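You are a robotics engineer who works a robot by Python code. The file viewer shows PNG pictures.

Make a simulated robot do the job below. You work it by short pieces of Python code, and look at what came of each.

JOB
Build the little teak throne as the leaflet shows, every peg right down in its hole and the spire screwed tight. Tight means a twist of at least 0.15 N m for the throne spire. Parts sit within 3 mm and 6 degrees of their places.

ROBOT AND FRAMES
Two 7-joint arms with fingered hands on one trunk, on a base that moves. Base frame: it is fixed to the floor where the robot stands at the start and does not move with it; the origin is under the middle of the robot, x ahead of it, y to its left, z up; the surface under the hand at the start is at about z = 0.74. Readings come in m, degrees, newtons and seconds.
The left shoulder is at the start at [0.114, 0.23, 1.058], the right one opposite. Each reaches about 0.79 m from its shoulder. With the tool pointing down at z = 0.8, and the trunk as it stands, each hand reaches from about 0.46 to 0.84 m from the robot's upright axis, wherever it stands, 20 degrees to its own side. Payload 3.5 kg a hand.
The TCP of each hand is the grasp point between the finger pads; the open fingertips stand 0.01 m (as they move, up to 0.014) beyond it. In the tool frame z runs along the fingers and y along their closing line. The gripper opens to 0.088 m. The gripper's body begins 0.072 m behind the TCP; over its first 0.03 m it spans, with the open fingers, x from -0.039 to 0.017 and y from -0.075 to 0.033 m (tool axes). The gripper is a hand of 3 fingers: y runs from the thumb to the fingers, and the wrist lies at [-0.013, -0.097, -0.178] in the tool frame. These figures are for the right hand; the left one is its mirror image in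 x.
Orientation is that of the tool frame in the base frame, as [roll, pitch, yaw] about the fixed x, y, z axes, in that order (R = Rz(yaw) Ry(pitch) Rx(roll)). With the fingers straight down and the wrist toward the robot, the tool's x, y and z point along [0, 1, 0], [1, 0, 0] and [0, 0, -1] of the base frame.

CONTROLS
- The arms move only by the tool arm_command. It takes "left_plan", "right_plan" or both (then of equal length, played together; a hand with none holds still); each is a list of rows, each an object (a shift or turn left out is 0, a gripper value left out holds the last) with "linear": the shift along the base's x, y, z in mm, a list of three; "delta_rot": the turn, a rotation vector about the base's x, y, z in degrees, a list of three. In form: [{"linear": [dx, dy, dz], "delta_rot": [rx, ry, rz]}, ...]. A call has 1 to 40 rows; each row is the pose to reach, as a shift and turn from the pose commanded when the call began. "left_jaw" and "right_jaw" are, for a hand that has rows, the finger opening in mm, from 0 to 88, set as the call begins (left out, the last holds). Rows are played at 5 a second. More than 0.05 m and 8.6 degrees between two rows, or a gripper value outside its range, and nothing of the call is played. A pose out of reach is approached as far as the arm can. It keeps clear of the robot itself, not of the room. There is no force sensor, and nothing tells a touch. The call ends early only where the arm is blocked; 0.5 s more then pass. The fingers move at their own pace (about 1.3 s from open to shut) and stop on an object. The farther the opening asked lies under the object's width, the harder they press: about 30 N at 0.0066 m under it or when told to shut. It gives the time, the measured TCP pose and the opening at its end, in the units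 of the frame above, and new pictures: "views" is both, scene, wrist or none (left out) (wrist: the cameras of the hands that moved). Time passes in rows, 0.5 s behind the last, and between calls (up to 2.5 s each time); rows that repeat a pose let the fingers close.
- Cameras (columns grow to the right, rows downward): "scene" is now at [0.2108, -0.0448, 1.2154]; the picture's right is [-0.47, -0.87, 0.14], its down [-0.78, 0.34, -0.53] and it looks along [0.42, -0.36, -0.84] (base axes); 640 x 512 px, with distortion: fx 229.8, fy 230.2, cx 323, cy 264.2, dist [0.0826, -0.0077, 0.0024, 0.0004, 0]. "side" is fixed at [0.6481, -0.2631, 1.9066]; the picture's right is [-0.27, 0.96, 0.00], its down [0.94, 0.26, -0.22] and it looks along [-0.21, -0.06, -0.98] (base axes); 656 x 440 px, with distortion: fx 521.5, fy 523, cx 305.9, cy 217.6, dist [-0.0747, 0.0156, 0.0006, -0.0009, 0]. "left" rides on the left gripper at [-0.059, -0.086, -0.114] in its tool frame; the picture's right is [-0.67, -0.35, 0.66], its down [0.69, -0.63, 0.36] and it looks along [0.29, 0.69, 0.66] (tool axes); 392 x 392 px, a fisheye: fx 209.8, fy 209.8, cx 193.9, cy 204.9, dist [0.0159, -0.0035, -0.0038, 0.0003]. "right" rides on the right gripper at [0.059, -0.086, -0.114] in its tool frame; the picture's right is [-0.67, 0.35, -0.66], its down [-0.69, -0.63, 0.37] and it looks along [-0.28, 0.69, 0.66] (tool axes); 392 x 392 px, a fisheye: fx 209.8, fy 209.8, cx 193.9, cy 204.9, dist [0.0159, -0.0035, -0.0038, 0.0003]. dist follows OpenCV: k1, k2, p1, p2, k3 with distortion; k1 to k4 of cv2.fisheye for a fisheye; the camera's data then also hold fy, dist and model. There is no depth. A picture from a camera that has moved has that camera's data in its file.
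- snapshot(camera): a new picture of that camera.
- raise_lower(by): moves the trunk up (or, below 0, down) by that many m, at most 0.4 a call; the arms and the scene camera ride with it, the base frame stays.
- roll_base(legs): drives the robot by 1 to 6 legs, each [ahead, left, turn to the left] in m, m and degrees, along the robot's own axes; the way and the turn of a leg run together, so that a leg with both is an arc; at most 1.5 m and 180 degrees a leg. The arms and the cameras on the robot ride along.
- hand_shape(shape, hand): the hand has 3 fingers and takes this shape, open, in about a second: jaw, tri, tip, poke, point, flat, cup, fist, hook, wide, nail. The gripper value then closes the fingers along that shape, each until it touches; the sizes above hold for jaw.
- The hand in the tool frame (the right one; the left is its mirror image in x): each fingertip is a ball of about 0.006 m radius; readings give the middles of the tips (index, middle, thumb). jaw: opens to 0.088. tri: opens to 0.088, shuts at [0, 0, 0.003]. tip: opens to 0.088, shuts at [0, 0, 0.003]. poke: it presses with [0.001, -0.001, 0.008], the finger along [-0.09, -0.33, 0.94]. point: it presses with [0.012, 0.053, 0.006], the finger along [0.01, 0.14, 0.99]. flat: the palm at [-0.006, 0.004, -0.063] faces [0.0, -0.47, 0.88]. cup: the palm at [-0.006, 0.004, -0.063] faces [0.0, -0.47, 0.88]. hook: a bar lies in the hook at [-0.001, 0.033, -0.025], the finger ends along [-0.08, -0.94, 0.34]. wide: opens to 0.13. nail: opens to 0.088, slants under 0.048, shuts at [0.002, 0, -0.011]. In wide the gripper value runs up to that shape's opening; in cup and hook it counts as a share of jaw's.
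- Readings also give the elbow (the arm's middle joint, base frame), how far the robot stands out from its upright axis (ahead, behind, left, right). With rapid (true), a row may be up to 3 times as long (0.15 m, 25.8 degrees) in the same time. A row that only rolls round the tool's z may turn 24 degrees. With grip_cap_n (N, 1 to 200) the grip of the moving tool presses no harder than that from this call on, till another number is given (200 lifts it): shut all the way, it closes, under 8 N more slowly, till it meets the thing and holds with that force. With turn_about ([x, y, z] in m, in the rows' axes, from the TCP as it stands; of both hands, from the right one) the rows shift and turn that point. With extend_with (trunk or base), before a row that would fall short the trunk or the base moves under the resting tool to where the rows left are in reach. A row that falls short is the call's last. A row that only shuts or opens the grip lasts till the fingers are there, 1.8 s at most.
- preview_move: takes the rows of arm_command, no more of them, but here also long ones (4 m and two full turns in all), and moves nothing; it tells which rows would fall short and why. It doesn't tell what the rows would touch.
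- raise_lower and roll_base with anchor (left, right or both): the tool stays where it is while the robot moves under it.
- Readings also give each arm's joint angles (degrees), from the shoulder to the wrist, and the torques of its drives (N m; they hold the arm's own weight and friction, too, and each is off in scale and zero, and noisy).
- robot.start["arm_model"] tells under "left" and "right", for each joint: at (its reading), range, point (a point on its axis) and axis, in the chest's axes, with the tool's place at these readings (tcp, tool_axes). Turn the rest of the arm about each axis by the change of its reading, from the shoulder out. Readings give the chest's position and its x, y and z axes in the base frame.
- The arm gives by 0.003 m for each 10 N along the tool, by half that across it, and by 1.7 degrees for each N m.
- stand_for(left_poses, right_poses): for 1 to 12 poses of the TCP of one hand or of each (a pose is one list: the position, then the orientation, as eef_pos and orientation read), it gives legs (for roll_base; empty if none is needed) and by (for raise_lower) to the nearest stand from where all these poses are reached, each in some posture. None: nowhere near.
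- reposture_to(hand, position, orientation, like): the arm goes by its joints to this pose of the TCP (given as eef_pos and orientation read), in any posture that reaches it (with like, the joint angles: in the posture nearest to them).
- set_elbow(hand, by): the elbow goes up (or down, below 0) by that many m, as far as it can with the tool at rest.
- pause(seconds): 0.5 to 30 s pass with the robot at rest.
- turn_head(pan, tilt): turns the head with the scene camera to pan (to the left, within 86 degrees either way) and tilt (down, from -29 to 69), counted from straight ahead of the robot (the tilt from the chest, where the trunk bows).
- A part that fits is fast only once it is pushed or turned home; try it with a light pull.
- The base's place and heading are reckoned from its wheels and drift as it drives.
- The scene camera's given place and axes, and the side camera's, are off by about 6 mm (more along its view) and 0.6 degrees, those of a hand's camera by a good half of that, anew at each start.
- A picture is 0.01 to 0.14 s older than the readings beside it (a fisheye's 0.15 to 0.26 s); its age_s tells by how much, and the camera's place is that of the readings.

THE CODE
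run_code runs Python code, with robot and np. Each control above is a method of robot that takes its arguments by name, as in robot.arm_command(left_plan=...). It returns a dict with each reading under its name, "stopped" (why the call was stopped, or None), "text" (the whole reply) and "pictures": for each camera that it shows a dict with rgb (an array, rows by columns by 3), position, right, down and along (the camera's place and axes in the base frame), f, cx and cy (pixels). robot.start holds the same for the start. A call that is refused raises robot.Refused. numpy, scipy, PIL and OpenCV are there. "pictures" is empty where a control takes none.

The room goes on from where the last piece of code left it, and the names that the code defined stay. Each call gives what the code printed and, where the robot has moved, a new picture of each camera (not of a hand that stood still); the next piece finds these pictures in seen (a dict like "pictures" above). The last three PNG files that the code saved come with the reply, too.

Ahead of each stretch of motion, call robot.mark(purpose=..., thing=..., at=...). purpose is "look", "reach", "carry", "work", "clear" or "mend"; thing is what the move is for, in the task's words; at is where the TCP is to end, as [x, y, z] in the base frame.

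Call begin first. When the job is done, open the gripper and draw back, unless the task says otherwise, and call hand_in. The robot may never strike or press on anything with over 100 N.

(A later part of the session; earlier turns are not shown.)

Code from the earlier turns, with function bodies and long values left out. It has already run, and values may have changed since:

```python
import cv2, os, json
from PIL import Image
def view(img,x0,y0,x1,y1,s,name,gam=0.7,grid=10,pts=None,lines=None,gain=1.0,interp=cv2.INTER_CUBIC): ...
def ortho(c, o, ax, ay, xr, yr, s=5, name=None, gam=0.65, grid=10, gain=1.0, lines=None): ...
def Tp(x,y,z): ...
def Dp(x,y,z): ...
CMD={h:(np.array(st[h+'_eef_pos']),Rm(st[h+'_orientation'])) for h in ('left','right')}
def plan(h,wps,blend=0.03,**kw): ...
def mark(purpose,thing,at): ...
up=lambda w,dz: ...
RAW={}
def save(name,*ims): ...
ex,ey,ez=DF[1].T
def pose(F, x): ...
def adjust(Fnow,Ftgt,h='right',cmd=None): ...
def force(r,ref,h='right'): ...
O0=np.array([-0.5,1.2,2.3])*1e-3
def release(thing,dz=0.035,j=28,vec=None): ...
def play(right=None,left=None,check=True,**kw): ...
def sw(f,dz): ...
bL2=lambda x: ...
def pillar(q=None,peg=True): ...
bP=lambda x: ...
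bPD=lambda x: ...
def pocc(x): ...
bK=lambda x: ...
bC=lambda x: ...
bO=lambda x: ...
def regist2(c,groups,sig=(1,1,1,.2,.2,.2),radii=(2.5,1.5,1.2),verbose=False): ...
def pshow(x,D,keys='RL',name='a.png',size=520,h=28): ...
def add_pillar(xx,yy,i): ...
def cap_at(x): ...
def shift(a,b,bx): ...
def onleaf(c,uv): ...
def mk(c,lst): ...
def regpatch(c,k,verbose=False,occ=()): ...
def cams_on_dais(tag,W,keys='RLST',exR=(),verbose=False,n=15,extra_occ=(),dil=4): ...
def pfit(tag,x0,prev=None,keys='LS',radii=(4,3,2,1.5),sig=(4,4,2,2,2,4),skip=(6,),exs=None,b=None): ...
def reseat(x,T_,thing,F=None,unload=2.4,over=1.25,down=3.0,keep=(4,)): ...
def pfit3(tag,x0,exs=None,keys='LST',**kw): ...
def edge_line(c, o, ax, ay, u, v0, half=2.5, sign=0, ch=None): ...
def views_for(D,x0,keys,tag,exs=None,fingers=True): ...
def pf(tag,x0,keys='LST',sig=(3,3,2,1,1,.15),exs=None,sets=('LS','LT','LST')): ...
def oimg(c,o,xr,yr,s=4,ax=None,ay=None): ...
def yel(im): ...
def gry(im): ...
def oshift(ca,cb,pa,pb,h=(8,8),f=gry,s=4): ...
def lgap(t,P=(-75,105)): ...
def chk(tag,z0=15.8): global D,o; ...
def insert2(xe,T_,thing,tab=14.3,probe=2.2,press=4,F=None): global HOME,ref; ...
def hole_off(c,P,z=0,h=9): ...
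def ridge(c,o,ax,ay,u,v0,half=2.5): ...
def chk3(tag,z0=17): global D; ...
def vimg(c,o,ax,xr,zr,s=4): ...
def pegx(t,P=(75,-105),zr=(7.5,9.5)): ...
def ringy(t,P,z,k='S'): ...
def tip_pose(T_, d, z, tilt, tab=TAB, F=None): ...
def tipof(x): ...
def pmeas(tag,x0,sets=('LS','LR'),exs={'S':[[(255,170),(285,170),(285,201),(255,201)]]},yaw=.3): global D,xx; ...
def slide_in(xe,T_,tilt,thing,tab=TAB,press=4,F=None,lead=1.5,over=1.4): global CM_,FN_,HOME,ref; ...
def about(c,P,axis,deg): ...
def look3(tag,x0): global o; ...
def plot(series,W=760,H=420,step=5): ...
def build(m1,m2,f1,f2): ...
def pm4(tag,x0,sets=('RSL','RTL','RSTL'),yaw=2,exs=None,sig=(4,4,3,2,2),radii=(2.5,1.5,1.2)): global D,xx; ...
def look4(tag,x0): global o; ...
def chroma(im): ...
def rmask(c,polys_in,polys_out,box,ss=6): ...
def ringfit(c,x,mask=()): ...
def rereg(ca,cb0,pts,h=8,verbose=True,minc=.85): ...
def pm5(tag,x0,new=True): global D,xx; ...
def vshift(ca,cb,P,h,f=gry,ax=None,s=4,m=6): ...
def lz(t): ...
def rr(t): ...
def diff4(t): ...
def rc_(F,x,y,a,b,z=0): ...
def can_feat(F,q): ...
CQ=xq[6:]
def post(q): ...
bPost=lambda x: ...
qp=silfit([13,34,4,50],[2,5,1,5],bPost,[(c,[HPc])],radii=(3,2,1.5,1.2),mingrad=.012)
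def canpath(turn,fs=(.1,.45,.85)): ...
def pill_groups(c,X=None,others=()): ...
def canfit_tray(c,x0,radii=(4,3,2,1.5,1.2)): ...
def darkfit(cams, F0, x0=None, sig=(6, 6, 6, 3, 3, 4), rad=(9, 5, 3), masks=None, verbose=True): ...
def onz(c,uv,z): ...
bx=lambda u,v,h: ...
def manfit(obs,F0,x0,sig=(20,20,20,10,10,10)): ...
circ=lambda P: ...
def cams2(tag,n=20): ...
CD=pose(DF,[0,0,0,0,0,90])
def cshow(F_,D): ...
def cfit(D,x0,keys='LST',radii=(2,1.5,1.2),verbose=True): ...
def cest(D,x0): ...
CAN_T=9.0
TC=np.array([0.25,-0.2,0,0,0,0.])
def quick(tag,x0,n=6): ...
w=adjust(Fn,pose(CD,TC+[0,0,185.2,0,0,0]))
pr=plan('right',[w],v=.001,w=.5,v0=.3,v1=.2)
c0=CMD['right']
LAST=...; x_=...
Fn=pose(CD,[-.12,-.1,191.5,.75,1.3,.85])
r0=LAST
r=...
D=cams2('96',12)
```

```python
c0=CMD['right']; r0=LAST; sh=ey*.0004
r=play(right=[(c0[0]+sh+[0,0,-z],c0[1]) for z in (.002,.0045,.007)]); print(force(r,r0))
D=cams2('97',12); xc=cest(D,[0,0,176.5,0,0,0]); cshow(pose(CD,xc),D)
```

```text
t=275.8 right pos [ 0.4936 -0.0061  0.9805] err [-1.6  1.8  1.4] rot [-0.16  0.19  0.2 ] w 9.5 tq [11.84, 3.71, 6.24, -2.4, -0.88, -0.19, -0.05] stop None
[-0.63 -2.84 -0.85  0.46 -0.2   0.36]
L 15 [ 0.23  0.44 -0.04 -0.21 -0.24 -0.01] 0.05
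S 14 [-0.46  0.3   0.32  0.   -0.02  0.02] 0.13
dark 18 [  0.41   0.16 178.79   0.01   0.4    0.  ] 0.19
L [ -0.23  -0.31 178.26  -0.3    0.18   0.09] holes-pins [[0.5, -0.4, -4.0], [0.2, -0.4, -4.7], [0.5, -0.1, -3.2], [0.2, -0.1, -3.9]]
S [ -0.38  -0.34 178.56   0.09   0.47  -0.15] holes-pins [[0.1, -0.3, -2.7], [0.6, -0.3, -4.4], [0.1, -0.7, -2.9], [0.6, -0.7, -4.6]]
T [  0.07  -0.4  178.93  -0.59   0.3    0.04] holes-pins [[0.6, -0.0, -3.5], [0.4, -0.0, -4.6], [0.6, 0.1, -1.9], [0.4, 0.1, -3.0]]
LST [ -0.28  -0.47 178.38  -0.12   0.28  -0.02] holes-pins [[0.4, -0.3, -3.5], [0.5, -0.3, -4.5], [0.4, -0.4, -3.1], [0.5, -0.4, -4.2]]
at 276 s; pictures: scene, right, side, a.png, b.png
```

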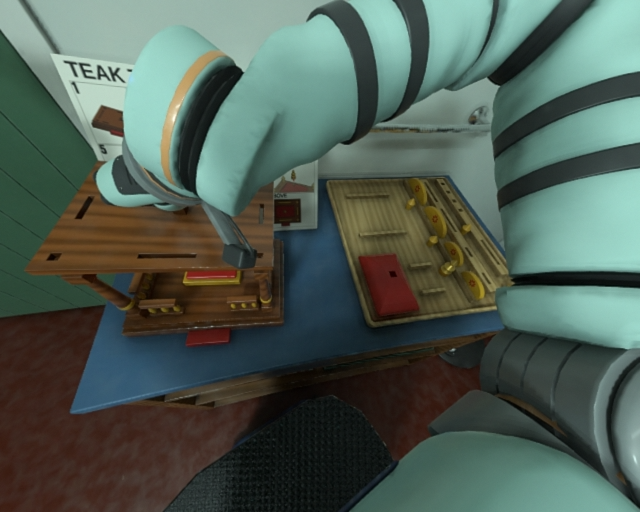

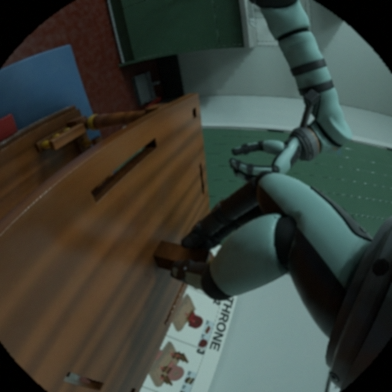

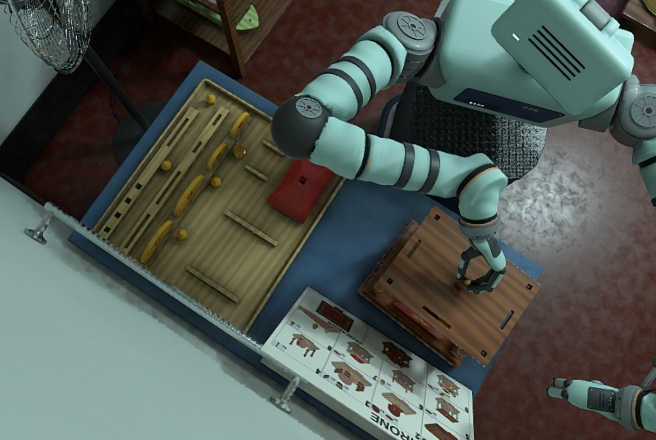

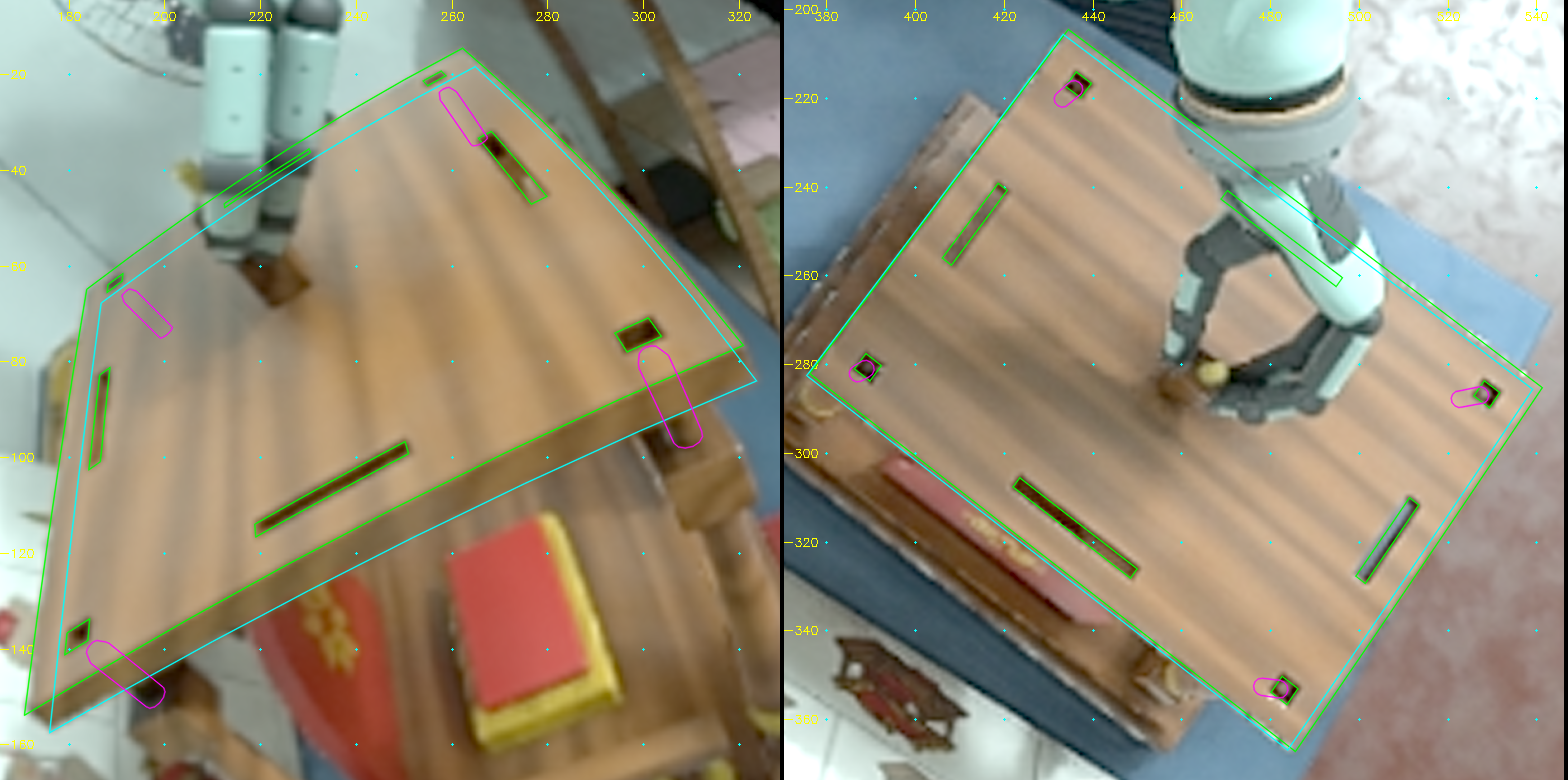

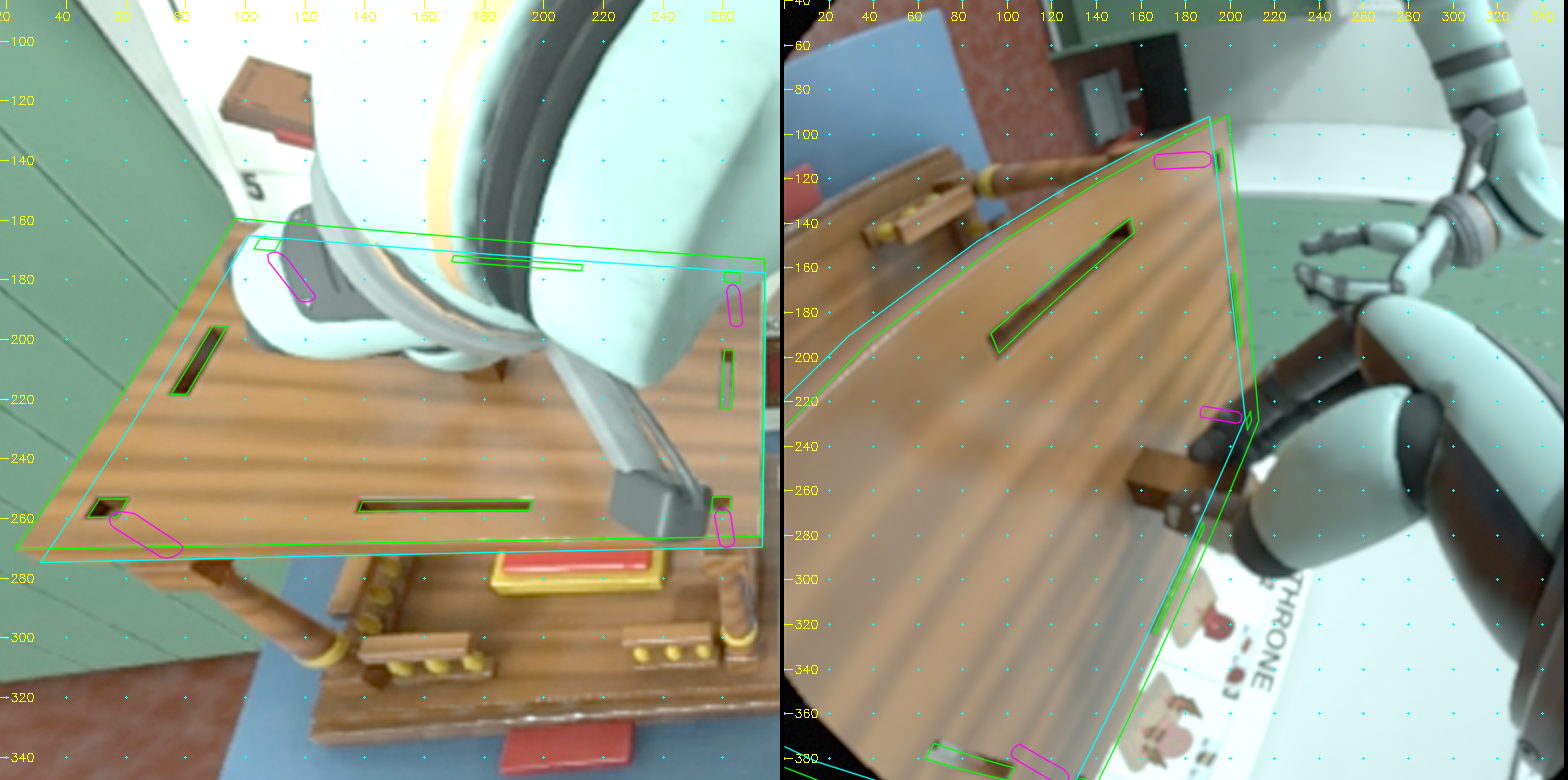

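```python
c0=CMD['right']; r0=LAST; mark('work','canopy',c0[0]+O0-[0,0,.021])
r=play(right=[up(c0,-z/1000) for z in (3,7.5,12.5,17,20.5,23,25)]); print(force(r,r0))
D=cams2('98',12); xc=cest(D,[0,0,157.5,0,0,0]); cshow(pose(CD,xc),D)
```

```text
t=277.7 right pos [ 0.4929 -0.005   0.9604] err [-2.3  2.9  6.3] rot [ 0.02 -0.2   0.15] w 7.4 tq [8.15, 2.38, 2.94, -1.12, 0.22, 0.29, 0.02] stop None
[ 0.26 -0.33 -9.61  0.1  -0.11  0.1 ]
L 14 [-1.17 -0.01  0.13 -0.17 -0.11 -0.12] 0.1
S 9 [-0.9  -0.01 -0.29  0.06 -0.08  0.02] 0.09
dark 17 [  1.1   -0.43 159.16  -0.26   0.26  -0.16] 0.41
L [  1.03  -0.5  158.83  -0.37  -0.     0.03] holes-pins [[0.6, 1.0, -23.9], [0.5, 1.0, -23.9], [0.6, 1.1, -22.9], [0.5, 1.1, -22.9]]
S [  0.77   0.05 159.22  -0.04   0.01   0.03] holes-pins [[-0.0, 0.7, -23.0], [-0.1, 0.7, -23.0], [-0.0, 0.8, -22.9], [-0.1, 0.8, -23.0]]
T [  1.29   0.11 158.72  -0.13  -0.67  -0.08] holes-pins [[-0.2, 1.5, -24.9], [0.1, 1.5, -22.4], [-0.2, 1.3, -24.5], [0.1, 1.3, -22.1]]
LST [  1.06  -0.26 159.05  -0.32   0.07  -0.02] holes-pins [[0.3, 1.1, -23.4], [0.4, 1.1, -23.7], [0.3, 1.0, -22.6], [0.4, 1.0, -22.9]]
at 278 s; pictures: scene, right, side, a.png, b.png
```

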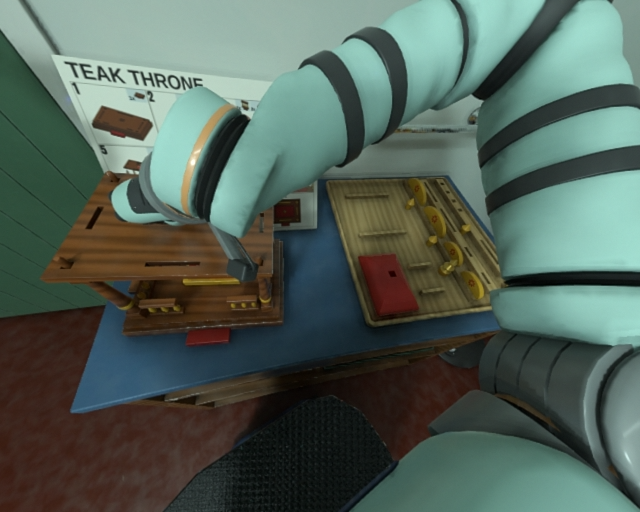

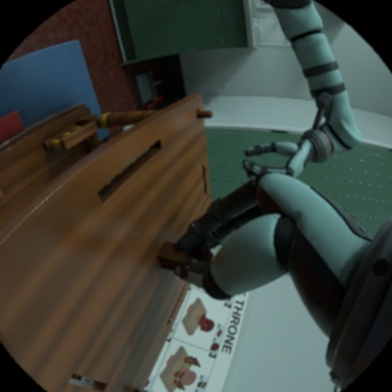

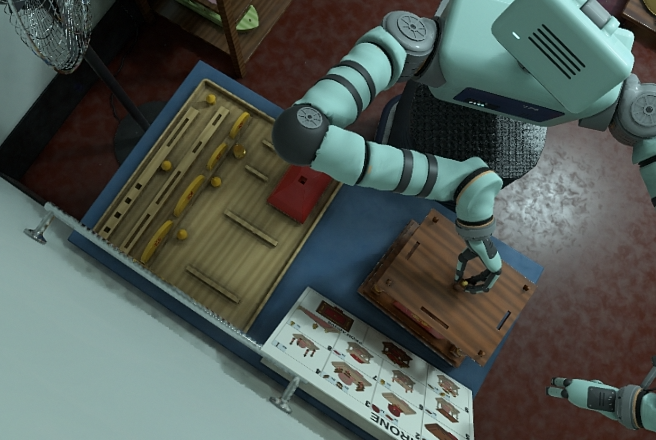

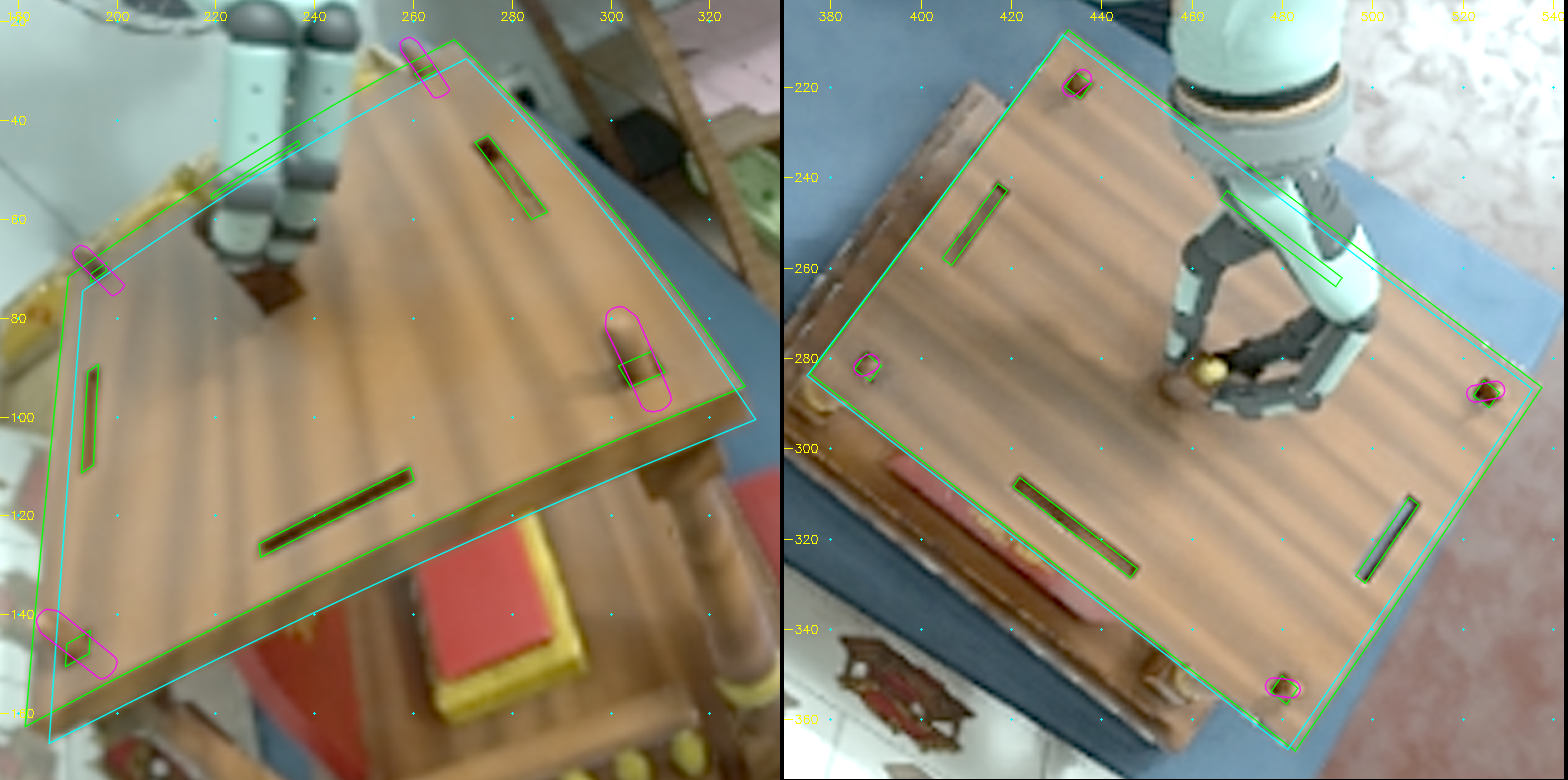

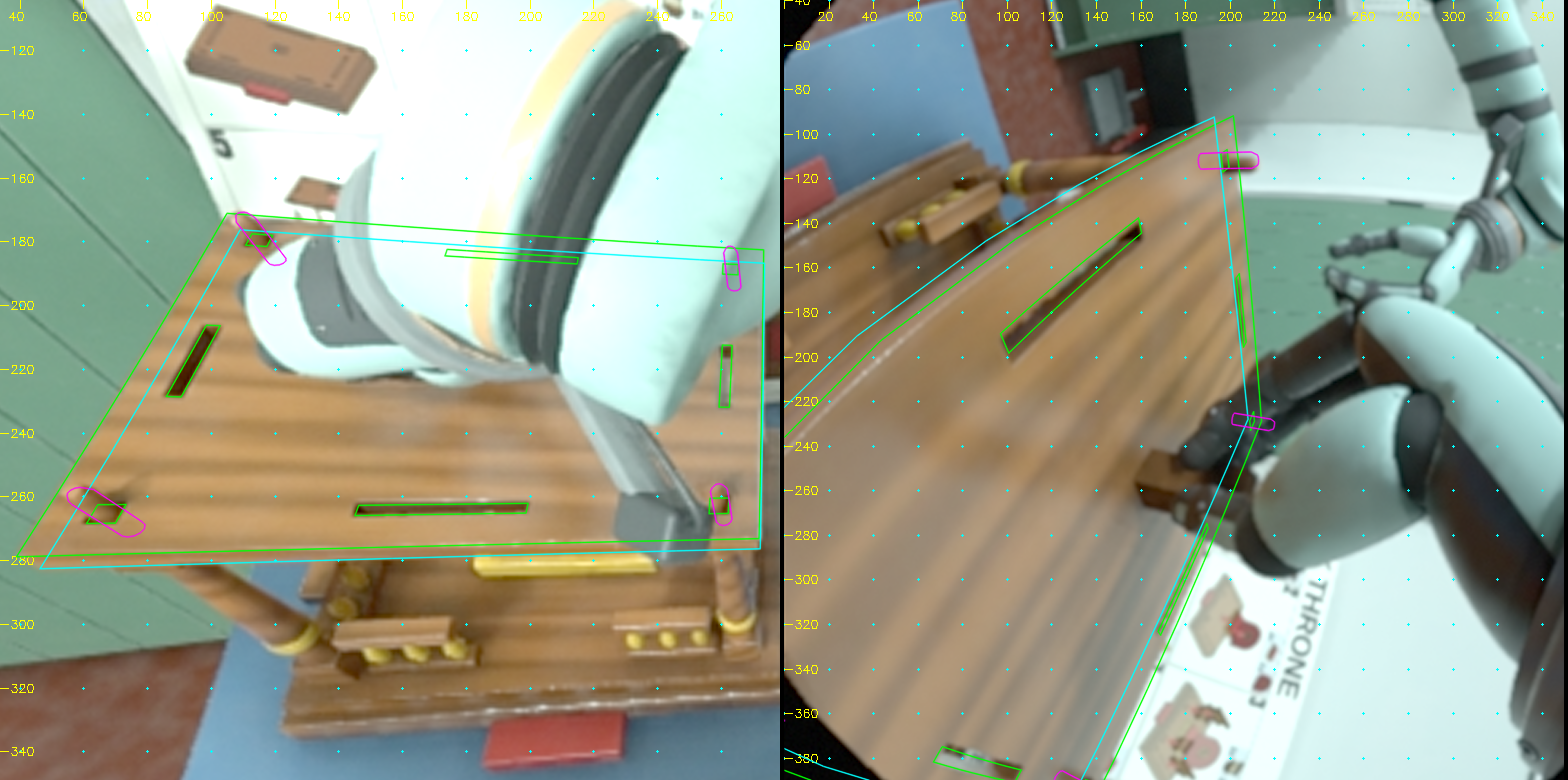

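```python
import inspect
r=release('canopy',0.050,j=34)
print(r['right_eef_pos'] if 'right_eef_pos' in r else r['text'][:600])
D=cams2('99')
x=cfit(D,[1.0,-0.2,159,0,0,0])
for ks in 'LST': cfit(D,x,ks)
xc=x
cshow(pose(CD,x),D)
```

```text
t=280.2 right pos [ 0.4947 -0.005   1.0064] err [-0.5  2.9  2.3] rot [-0.12  0.07  0.27] w 34.6 tq [10.65, 2.51, 5.06, -2.41, -0.56, -0.08, 0.03] stop None
[0.4947, -0.005, 1.0064]
L 15 [-0.78  0.04  0.99 -0.15 -0.13 -0.1 ] 0.06
S 12 [-0.06  0.71  0.23 -0.03  0.03 -0.01] 0.13
LST [  0.25   0.03 158.76  -0.16   0.09  -0.05] holes-pins [[-0.1, 0.3, -23.5], [0.1, 0.3, -23.8], [-0.1, 0.2, -23.1], [0.1, 0.2, -23.4]]
L [  0.01   0.08 158.57  -0.41   0.11   0.08] holes-pins [[0.1, -0.1, -24.0], [-0.2, -0.1, -24.4], [0.1, 0.1, -22.9], [-0.2, 0.1, -23.3]]
S [  0.14   0.12 158.88   0.05   0.07   0.04] holes-pins [[-0.1, 0.1, -23.1], [-0.2, 0.1, -23.4], [-0.1, 0.2, -23.3], [-0.2, 0.2, -23.5]]
T [  0.54   0.57 156.96   0.06  -0.3   -0.18] holes-pins [[-0.9, 0.8, -25.7], [-0.2, 0.8, -24.6], [-0.9, 0.4, -25.9], [-0.2, 0.3, -24.8]]
at 280 s; pictures: scene, right, side, a.png, b.png
```

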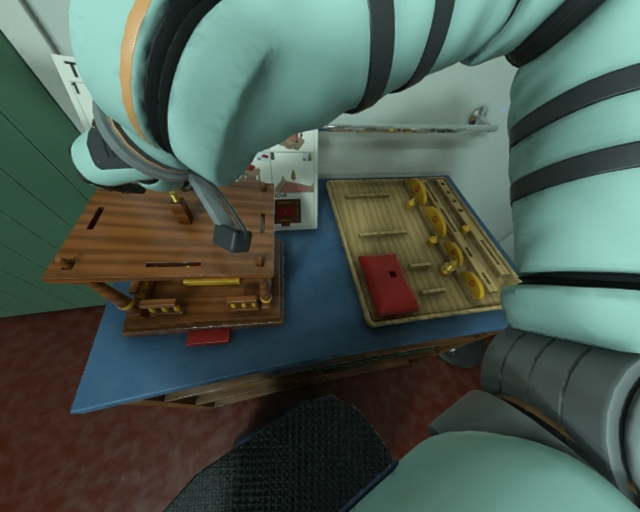

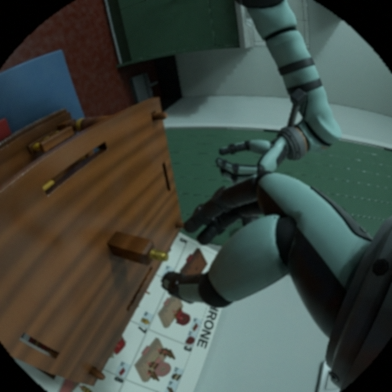

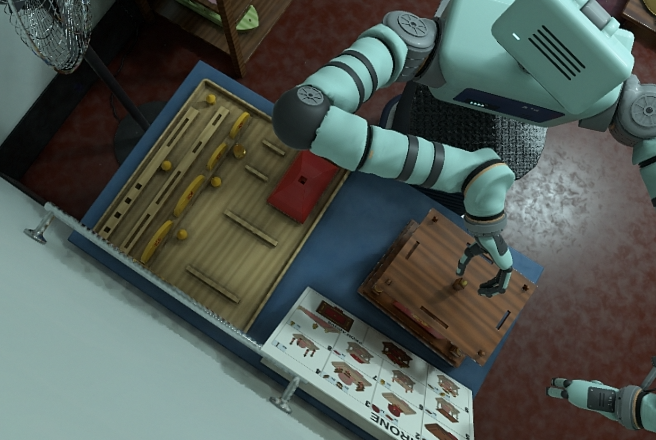

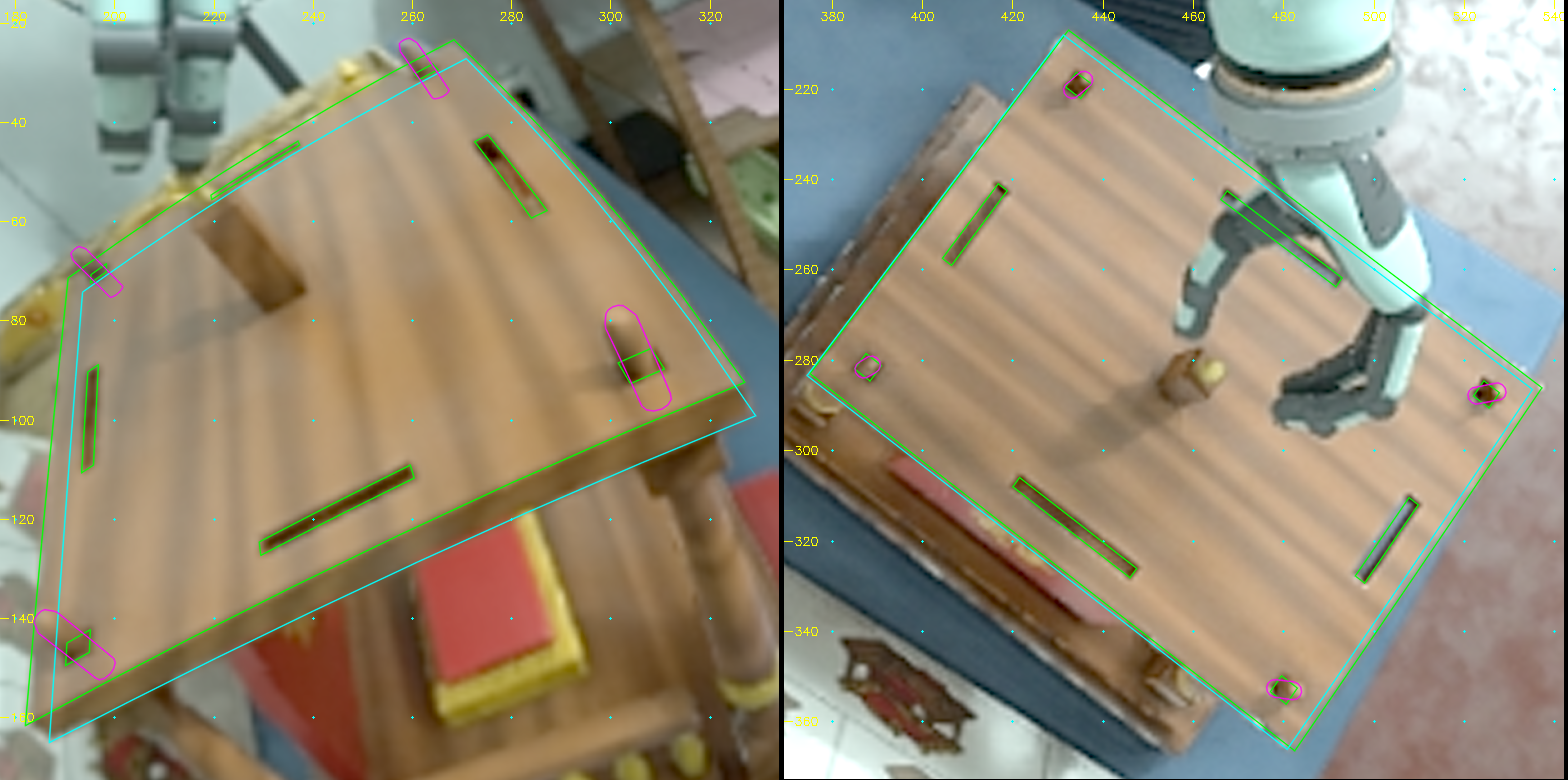

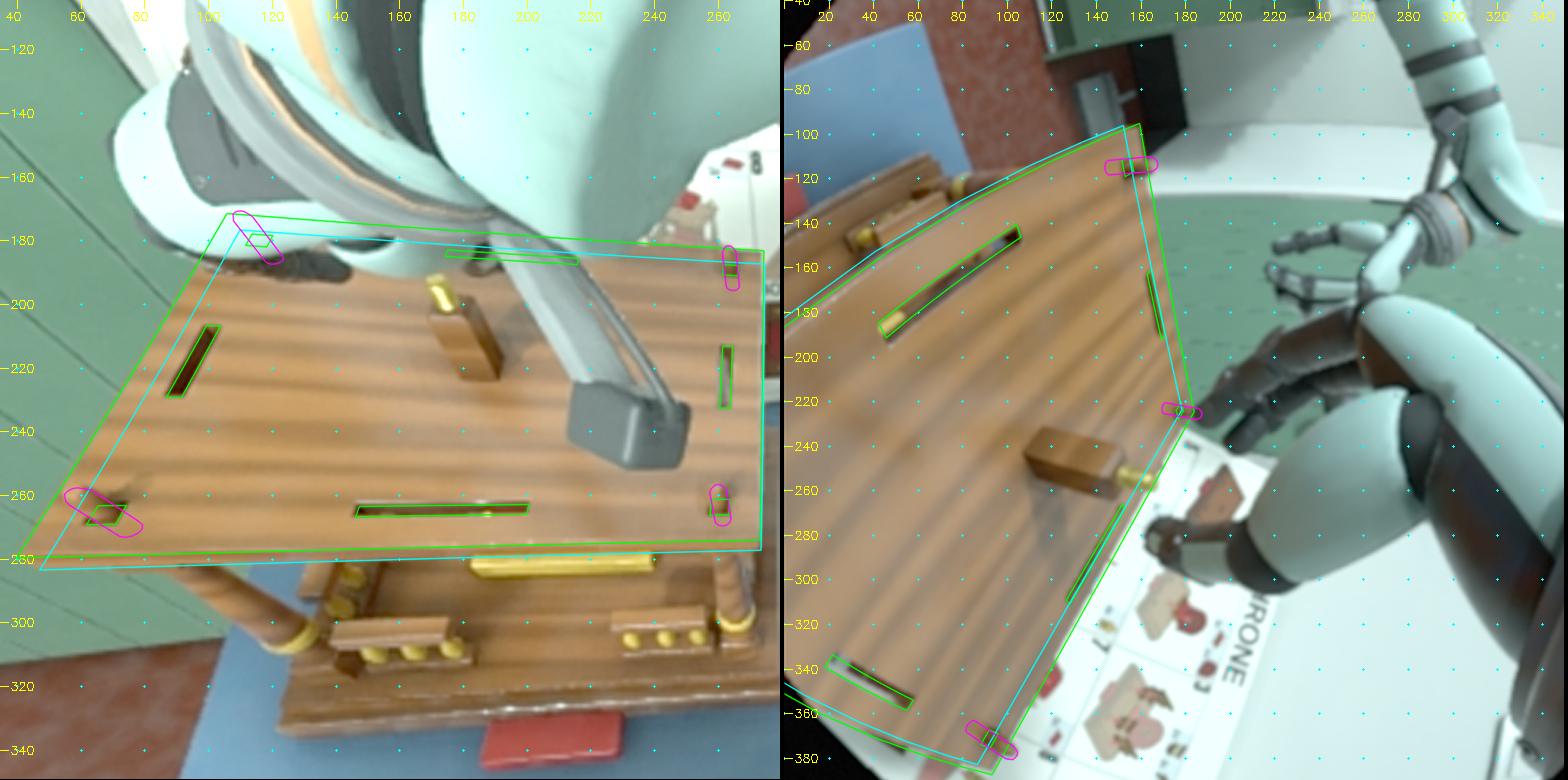

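```python
print(CAN_T,CQ, qp)
Z=np.array([0,0,1.])
a=ortho(D['L'],Dp(0,122,0),-ex,Z,(-105,105),(130,175),s=7,gain=1.7,grid=5)
b=ortho(D['L'],Dp(0,115,0),-ex,Z,(55,100),(120,180),s=12,gain=1.7,grid=5)
c=ortho(D['L'],Dp(0,115,0),-ex,Z,(-100,-55),(120,180),s=12,gain=1.7,grid=5)
save('a.png',a); save('b.png',c,b)
save('c.png',view(D['L'].img,170,10,340,200,6,None,gam=.6,gain=1.6))
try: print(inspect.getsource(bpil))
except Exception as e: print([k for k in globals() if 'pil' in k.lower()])
```

```text
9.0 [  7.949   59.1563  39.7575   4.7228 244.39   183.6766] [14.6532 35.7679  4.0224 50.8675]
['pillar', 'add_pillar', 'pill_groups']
at 280 s; pictures: a.png, b.png, c.png
```

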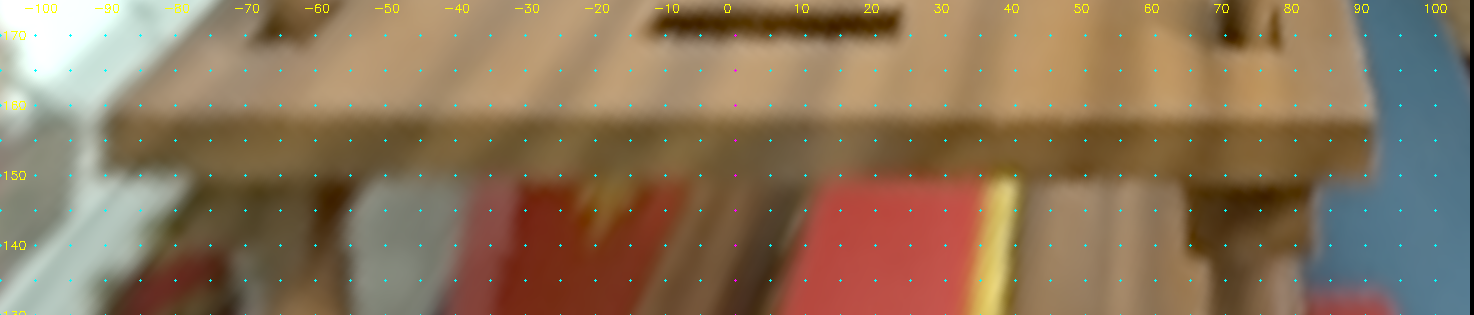

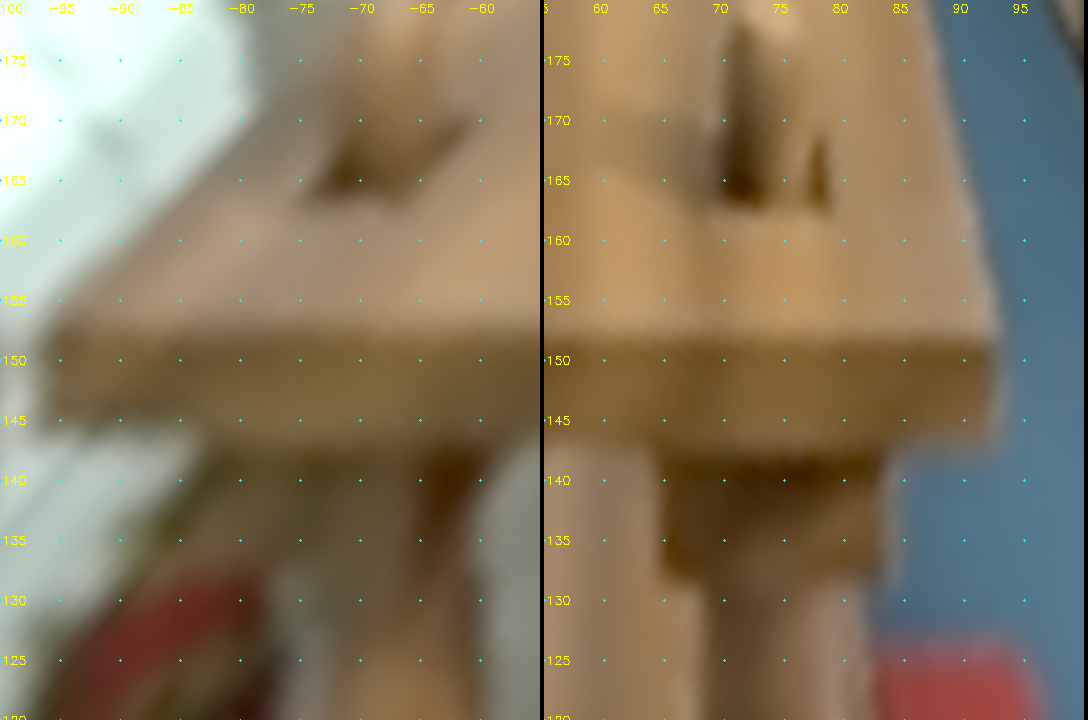

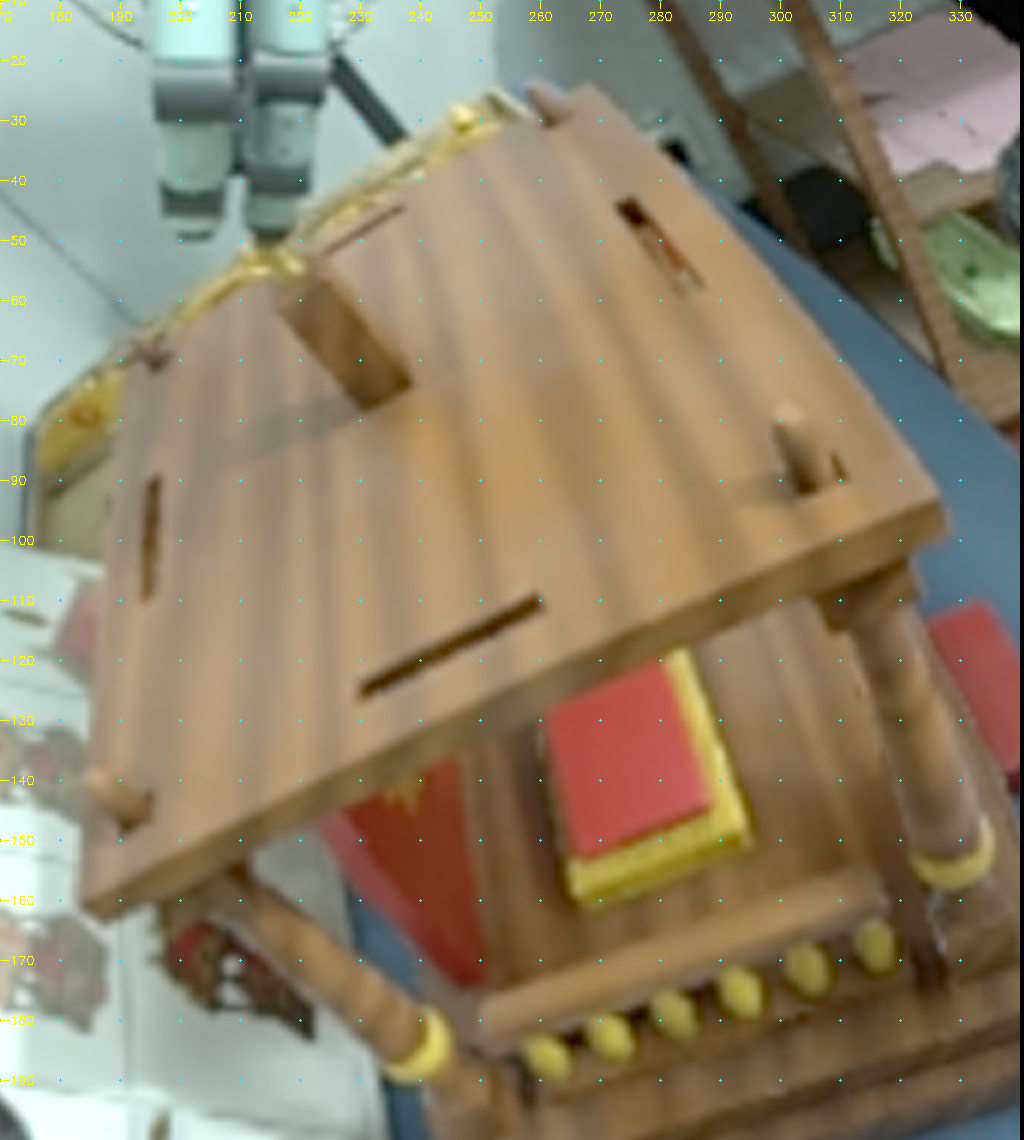

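```python
CAPS0=[(24,-118),(-115,-124),(-85,-243),(-276,-252)]
for i,p in enumerate(CAPS0+[(-207,-122)]):
    P=Tp(p[0],p[1],772); L_=[]
    for k,c in RAW.items():
        if k[0]!='R': continue
        d=np.linalg.norm(c.pos-P) if hasattr(c,'pos') else None
        uv=c.proj(P)[0]
        if np.hypot(uv[0]-196,uv[1]-196)<205 and 5<uv[0]<387 and 5<uv[1]<387: L_.append((round(d*1000) if d else None,k,uv.round().tolist()))
    print(i,sorted(L_,key=lambda t:t[0] or 0)[:8])
print([a for a in dir(D['L']) if not a.startswith('_')])
save('a.png',view(D['S'].img,390,160,530,320,6,None,gam=.6,gain=1.5),view(D['T'].img,130,80,270,270,5,None,gam=.6,gain=1.5))
```

```text
0 [(None, 'R1', [276.0, 382.0]), (None, 'R4', [332.0, 290.0]), (None, 'R5', [328.0, 292.0]), (None, 'R6', [331.0, 292.0]), (None, 'R7', [330.0, 292.0]), (None, 'R8', [331.0, 292.0]), (None, 'R9', [330.0, 291.0]), (None, 'R12', [307.0, 315.0])]
1 [(None, 'R1', [216.0, 367.0]), (None, 'R2', [250.0, 369.0]), (None, 'R3', [250.0, 369.0]), (None, 'R4', [332.0, 336.0]), (None, 'R5', [329.0, 338.0]), (None, 'R6', [332.0, 337.0]), (None, 'R7', [330.0, 337.0]), (None, 'R8', [332.0, 337.0])]
2 [(None, 'R4', [341.0, 334.0]), (None, 'R5', [337.0, 335.0]), (None, 'R6', [339.0, 335.0]), (None, 'R7', [338.0, 335.0]), (None, 'R8', [339.0, 335.0]), (None, 'R9', [338.0, 334.0]), (None, 'R10', [51.0, 230.0]), (None, 'R11', [61.0, 228.0])]
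3 [(None, 'R10', [181.0, 321.0]), (None, 'R11', [204.0, 326.0]), (None, 'R20', [234.0, 285.0]), (None, 'R21', [246.0, 285.0]), (None, 'R24', [189.0, 252.0]), (None, 'R28', [273.0, 321.0]), (None, 'R34', [330.0, 335.0]), (None, 'R35', [342.0, 333.0])]
4 [(None, 'R1', [145.0, 329.0]), (None, 'R2', [177.0, 332.0]), (None, 'R3', [177.0, 332.0]), (None, 'R20', [144.0, 366.0]), (None, 'R21', [158.0, 373.0]), (None, 'R22', [324.0, 348.0]), (None, 'R23', [329.0, 349.0]), (None, 'R24', [61.0, 322.0])]
['K', 'R', 'copy', 'd', 'fish', 'img', 'key', 'nom', 'onz', 'p', 'proj', 'r', 'ray', 'sd']
at 280 s; pictures: a.png
```

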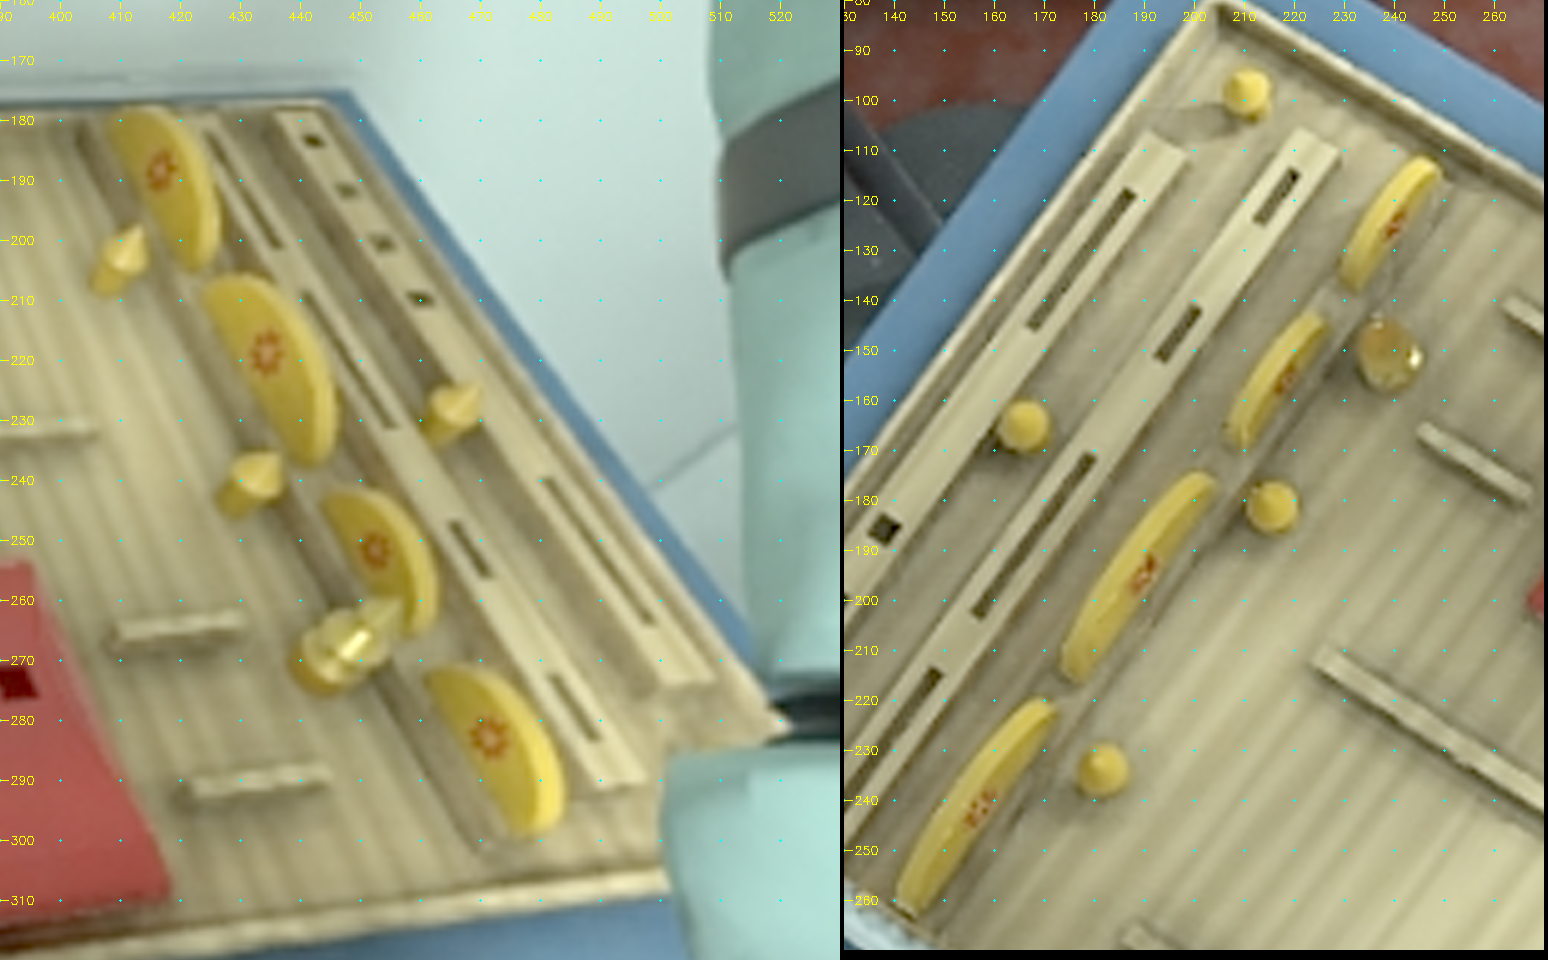

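```python
BEST={}
for i,p in enumerate(CAPS0+[(-207,-122)]):
    P=Tp(p[0],p[1],772); L_=[]
    for k,c in RAW.items():
        if k[0]!='R': continue
        d=np.linalg.norm(c.p-P)
        uv=c.proj(P)[0]
        if np.hypot(uv[0]-196,uv[1]-196)<205 and 5<uv[0]<387 and 5<uv[1]<387: L_.append((round(d*1000),k,uv.round().tolist()))
    BEST[i]=sorted(L_)[:10]; print(i,BEST[i])
def cropP(c,P,half=30,size=300,gain=1.5):
    u=c.proj(P)[0]; im=view(c.img,u[0]-half,u[1]-half,u[0]+half,u[1]+half,size/2/half,None,gam=.6,gain=gain,grid=0)
    return cv2.resize(im,(size,size))
rowsI=[]
for i,p in enumerate(CAPS0+[(-207,-122)]):
    ims=[]
    for d,k,_ in BEST[i][:5]:
        im=cropP(RAW[k],Tp(p[0],p[1],768),half=int(9000/d)); cv2.putText(im,k,(5,15),0,.5,(255,0,0),1); ims.append(im)
    rowsI.append(np.hstack(ims))
Image.fromarray(np.vstack(rowsI[:3])).save('a.png'); Image.fromarray(np.vstack(rowsI[3:])).save('b.png')
```

```text
0 [(171, 'R35', [148.0, 377.0]), (172, 'R28', [17.0, 294.0]), (188, 'R34', [128.0, 370.0]), (270, 'R87', [201.0, 290.0]), (270, 'R88', [202.0, 290.0]), (274, 'R89', [191.0, 288.0]), (275, 'R86', [227.0, 296.0]), (351, 'R1', [276.0, 382.0]), (563, 'R71', [330.0, 306.0]), (566, 'R70', [329.0, 305.0])]
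1 [(152, 'R21', [55.0, 311.0]), (169, 'R20', [49.0, 305.0]), (212, 'R2', [250.0, 369.0]), (212, 'R3', [250.0, 369.0]), (213, 'R28', [163.0, 375.0]), (235, 'R1', [216.0, 367.0]), (545, 'R68', [321.0, 353.0]), (549, 'R66', [324.0, 346.0]), (549, 'R67', [322.0, 345.0]), (552, 'R61', [314.0, 363.0])]
2 [(191, 'R21', [118.0, 174.0]), (203, 'R11', [61.0, 228.0]), (206, 'R20', [109.0, 179.0]), (227, 'R24', [54.0, 129.0]), (227, 'R28', [187.0, 259.0]), (238, 'R10', [51.0, 230.0]), (261, 'R35', [277.0, 298.0]), (267, 'R34', [259.0, 301.0]), (289, 'R40', [153.0, 321.0]), (321, 'R58', [229.0, 352.0])]
3 [(232, 'R24', [189.0, 252.0]), (265, 'R21', [246.0, 285.0]), (268, 'R11', [204.0, 326.0]), (273, 'R20', [234.0, 285.0]), (289, 'R10', [181.0, 321.0]), (357, 'R28', [273.0, 321.0]), (415, 'R34', [330.0, 335.0]), (415, 'R35', [342.0, 333.0]), (416, 'R40', [238.0, 359.0]), (445, 'R39', [220.0, 355.0])]
4 [(146, 'R2', [177.0, 332.0]), (146, 'R3', [177.0, 332.0]), (174, 'R24', [61.0, 322.0]), (178, 'R1', [145.0, 329.0]), (186, 'R21', [158.0, 373.0]), (198, 'R20', [144.0, 366.0]), (585, 'R27', [322.0, 343.0]), (586, 'R26', [313.0, 350.0]), (594, 'R25', [313.0, 335.0]), (705, 'R23', [329.0, 349.0])]
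at 280 s; pictures: a.png, b.png
```

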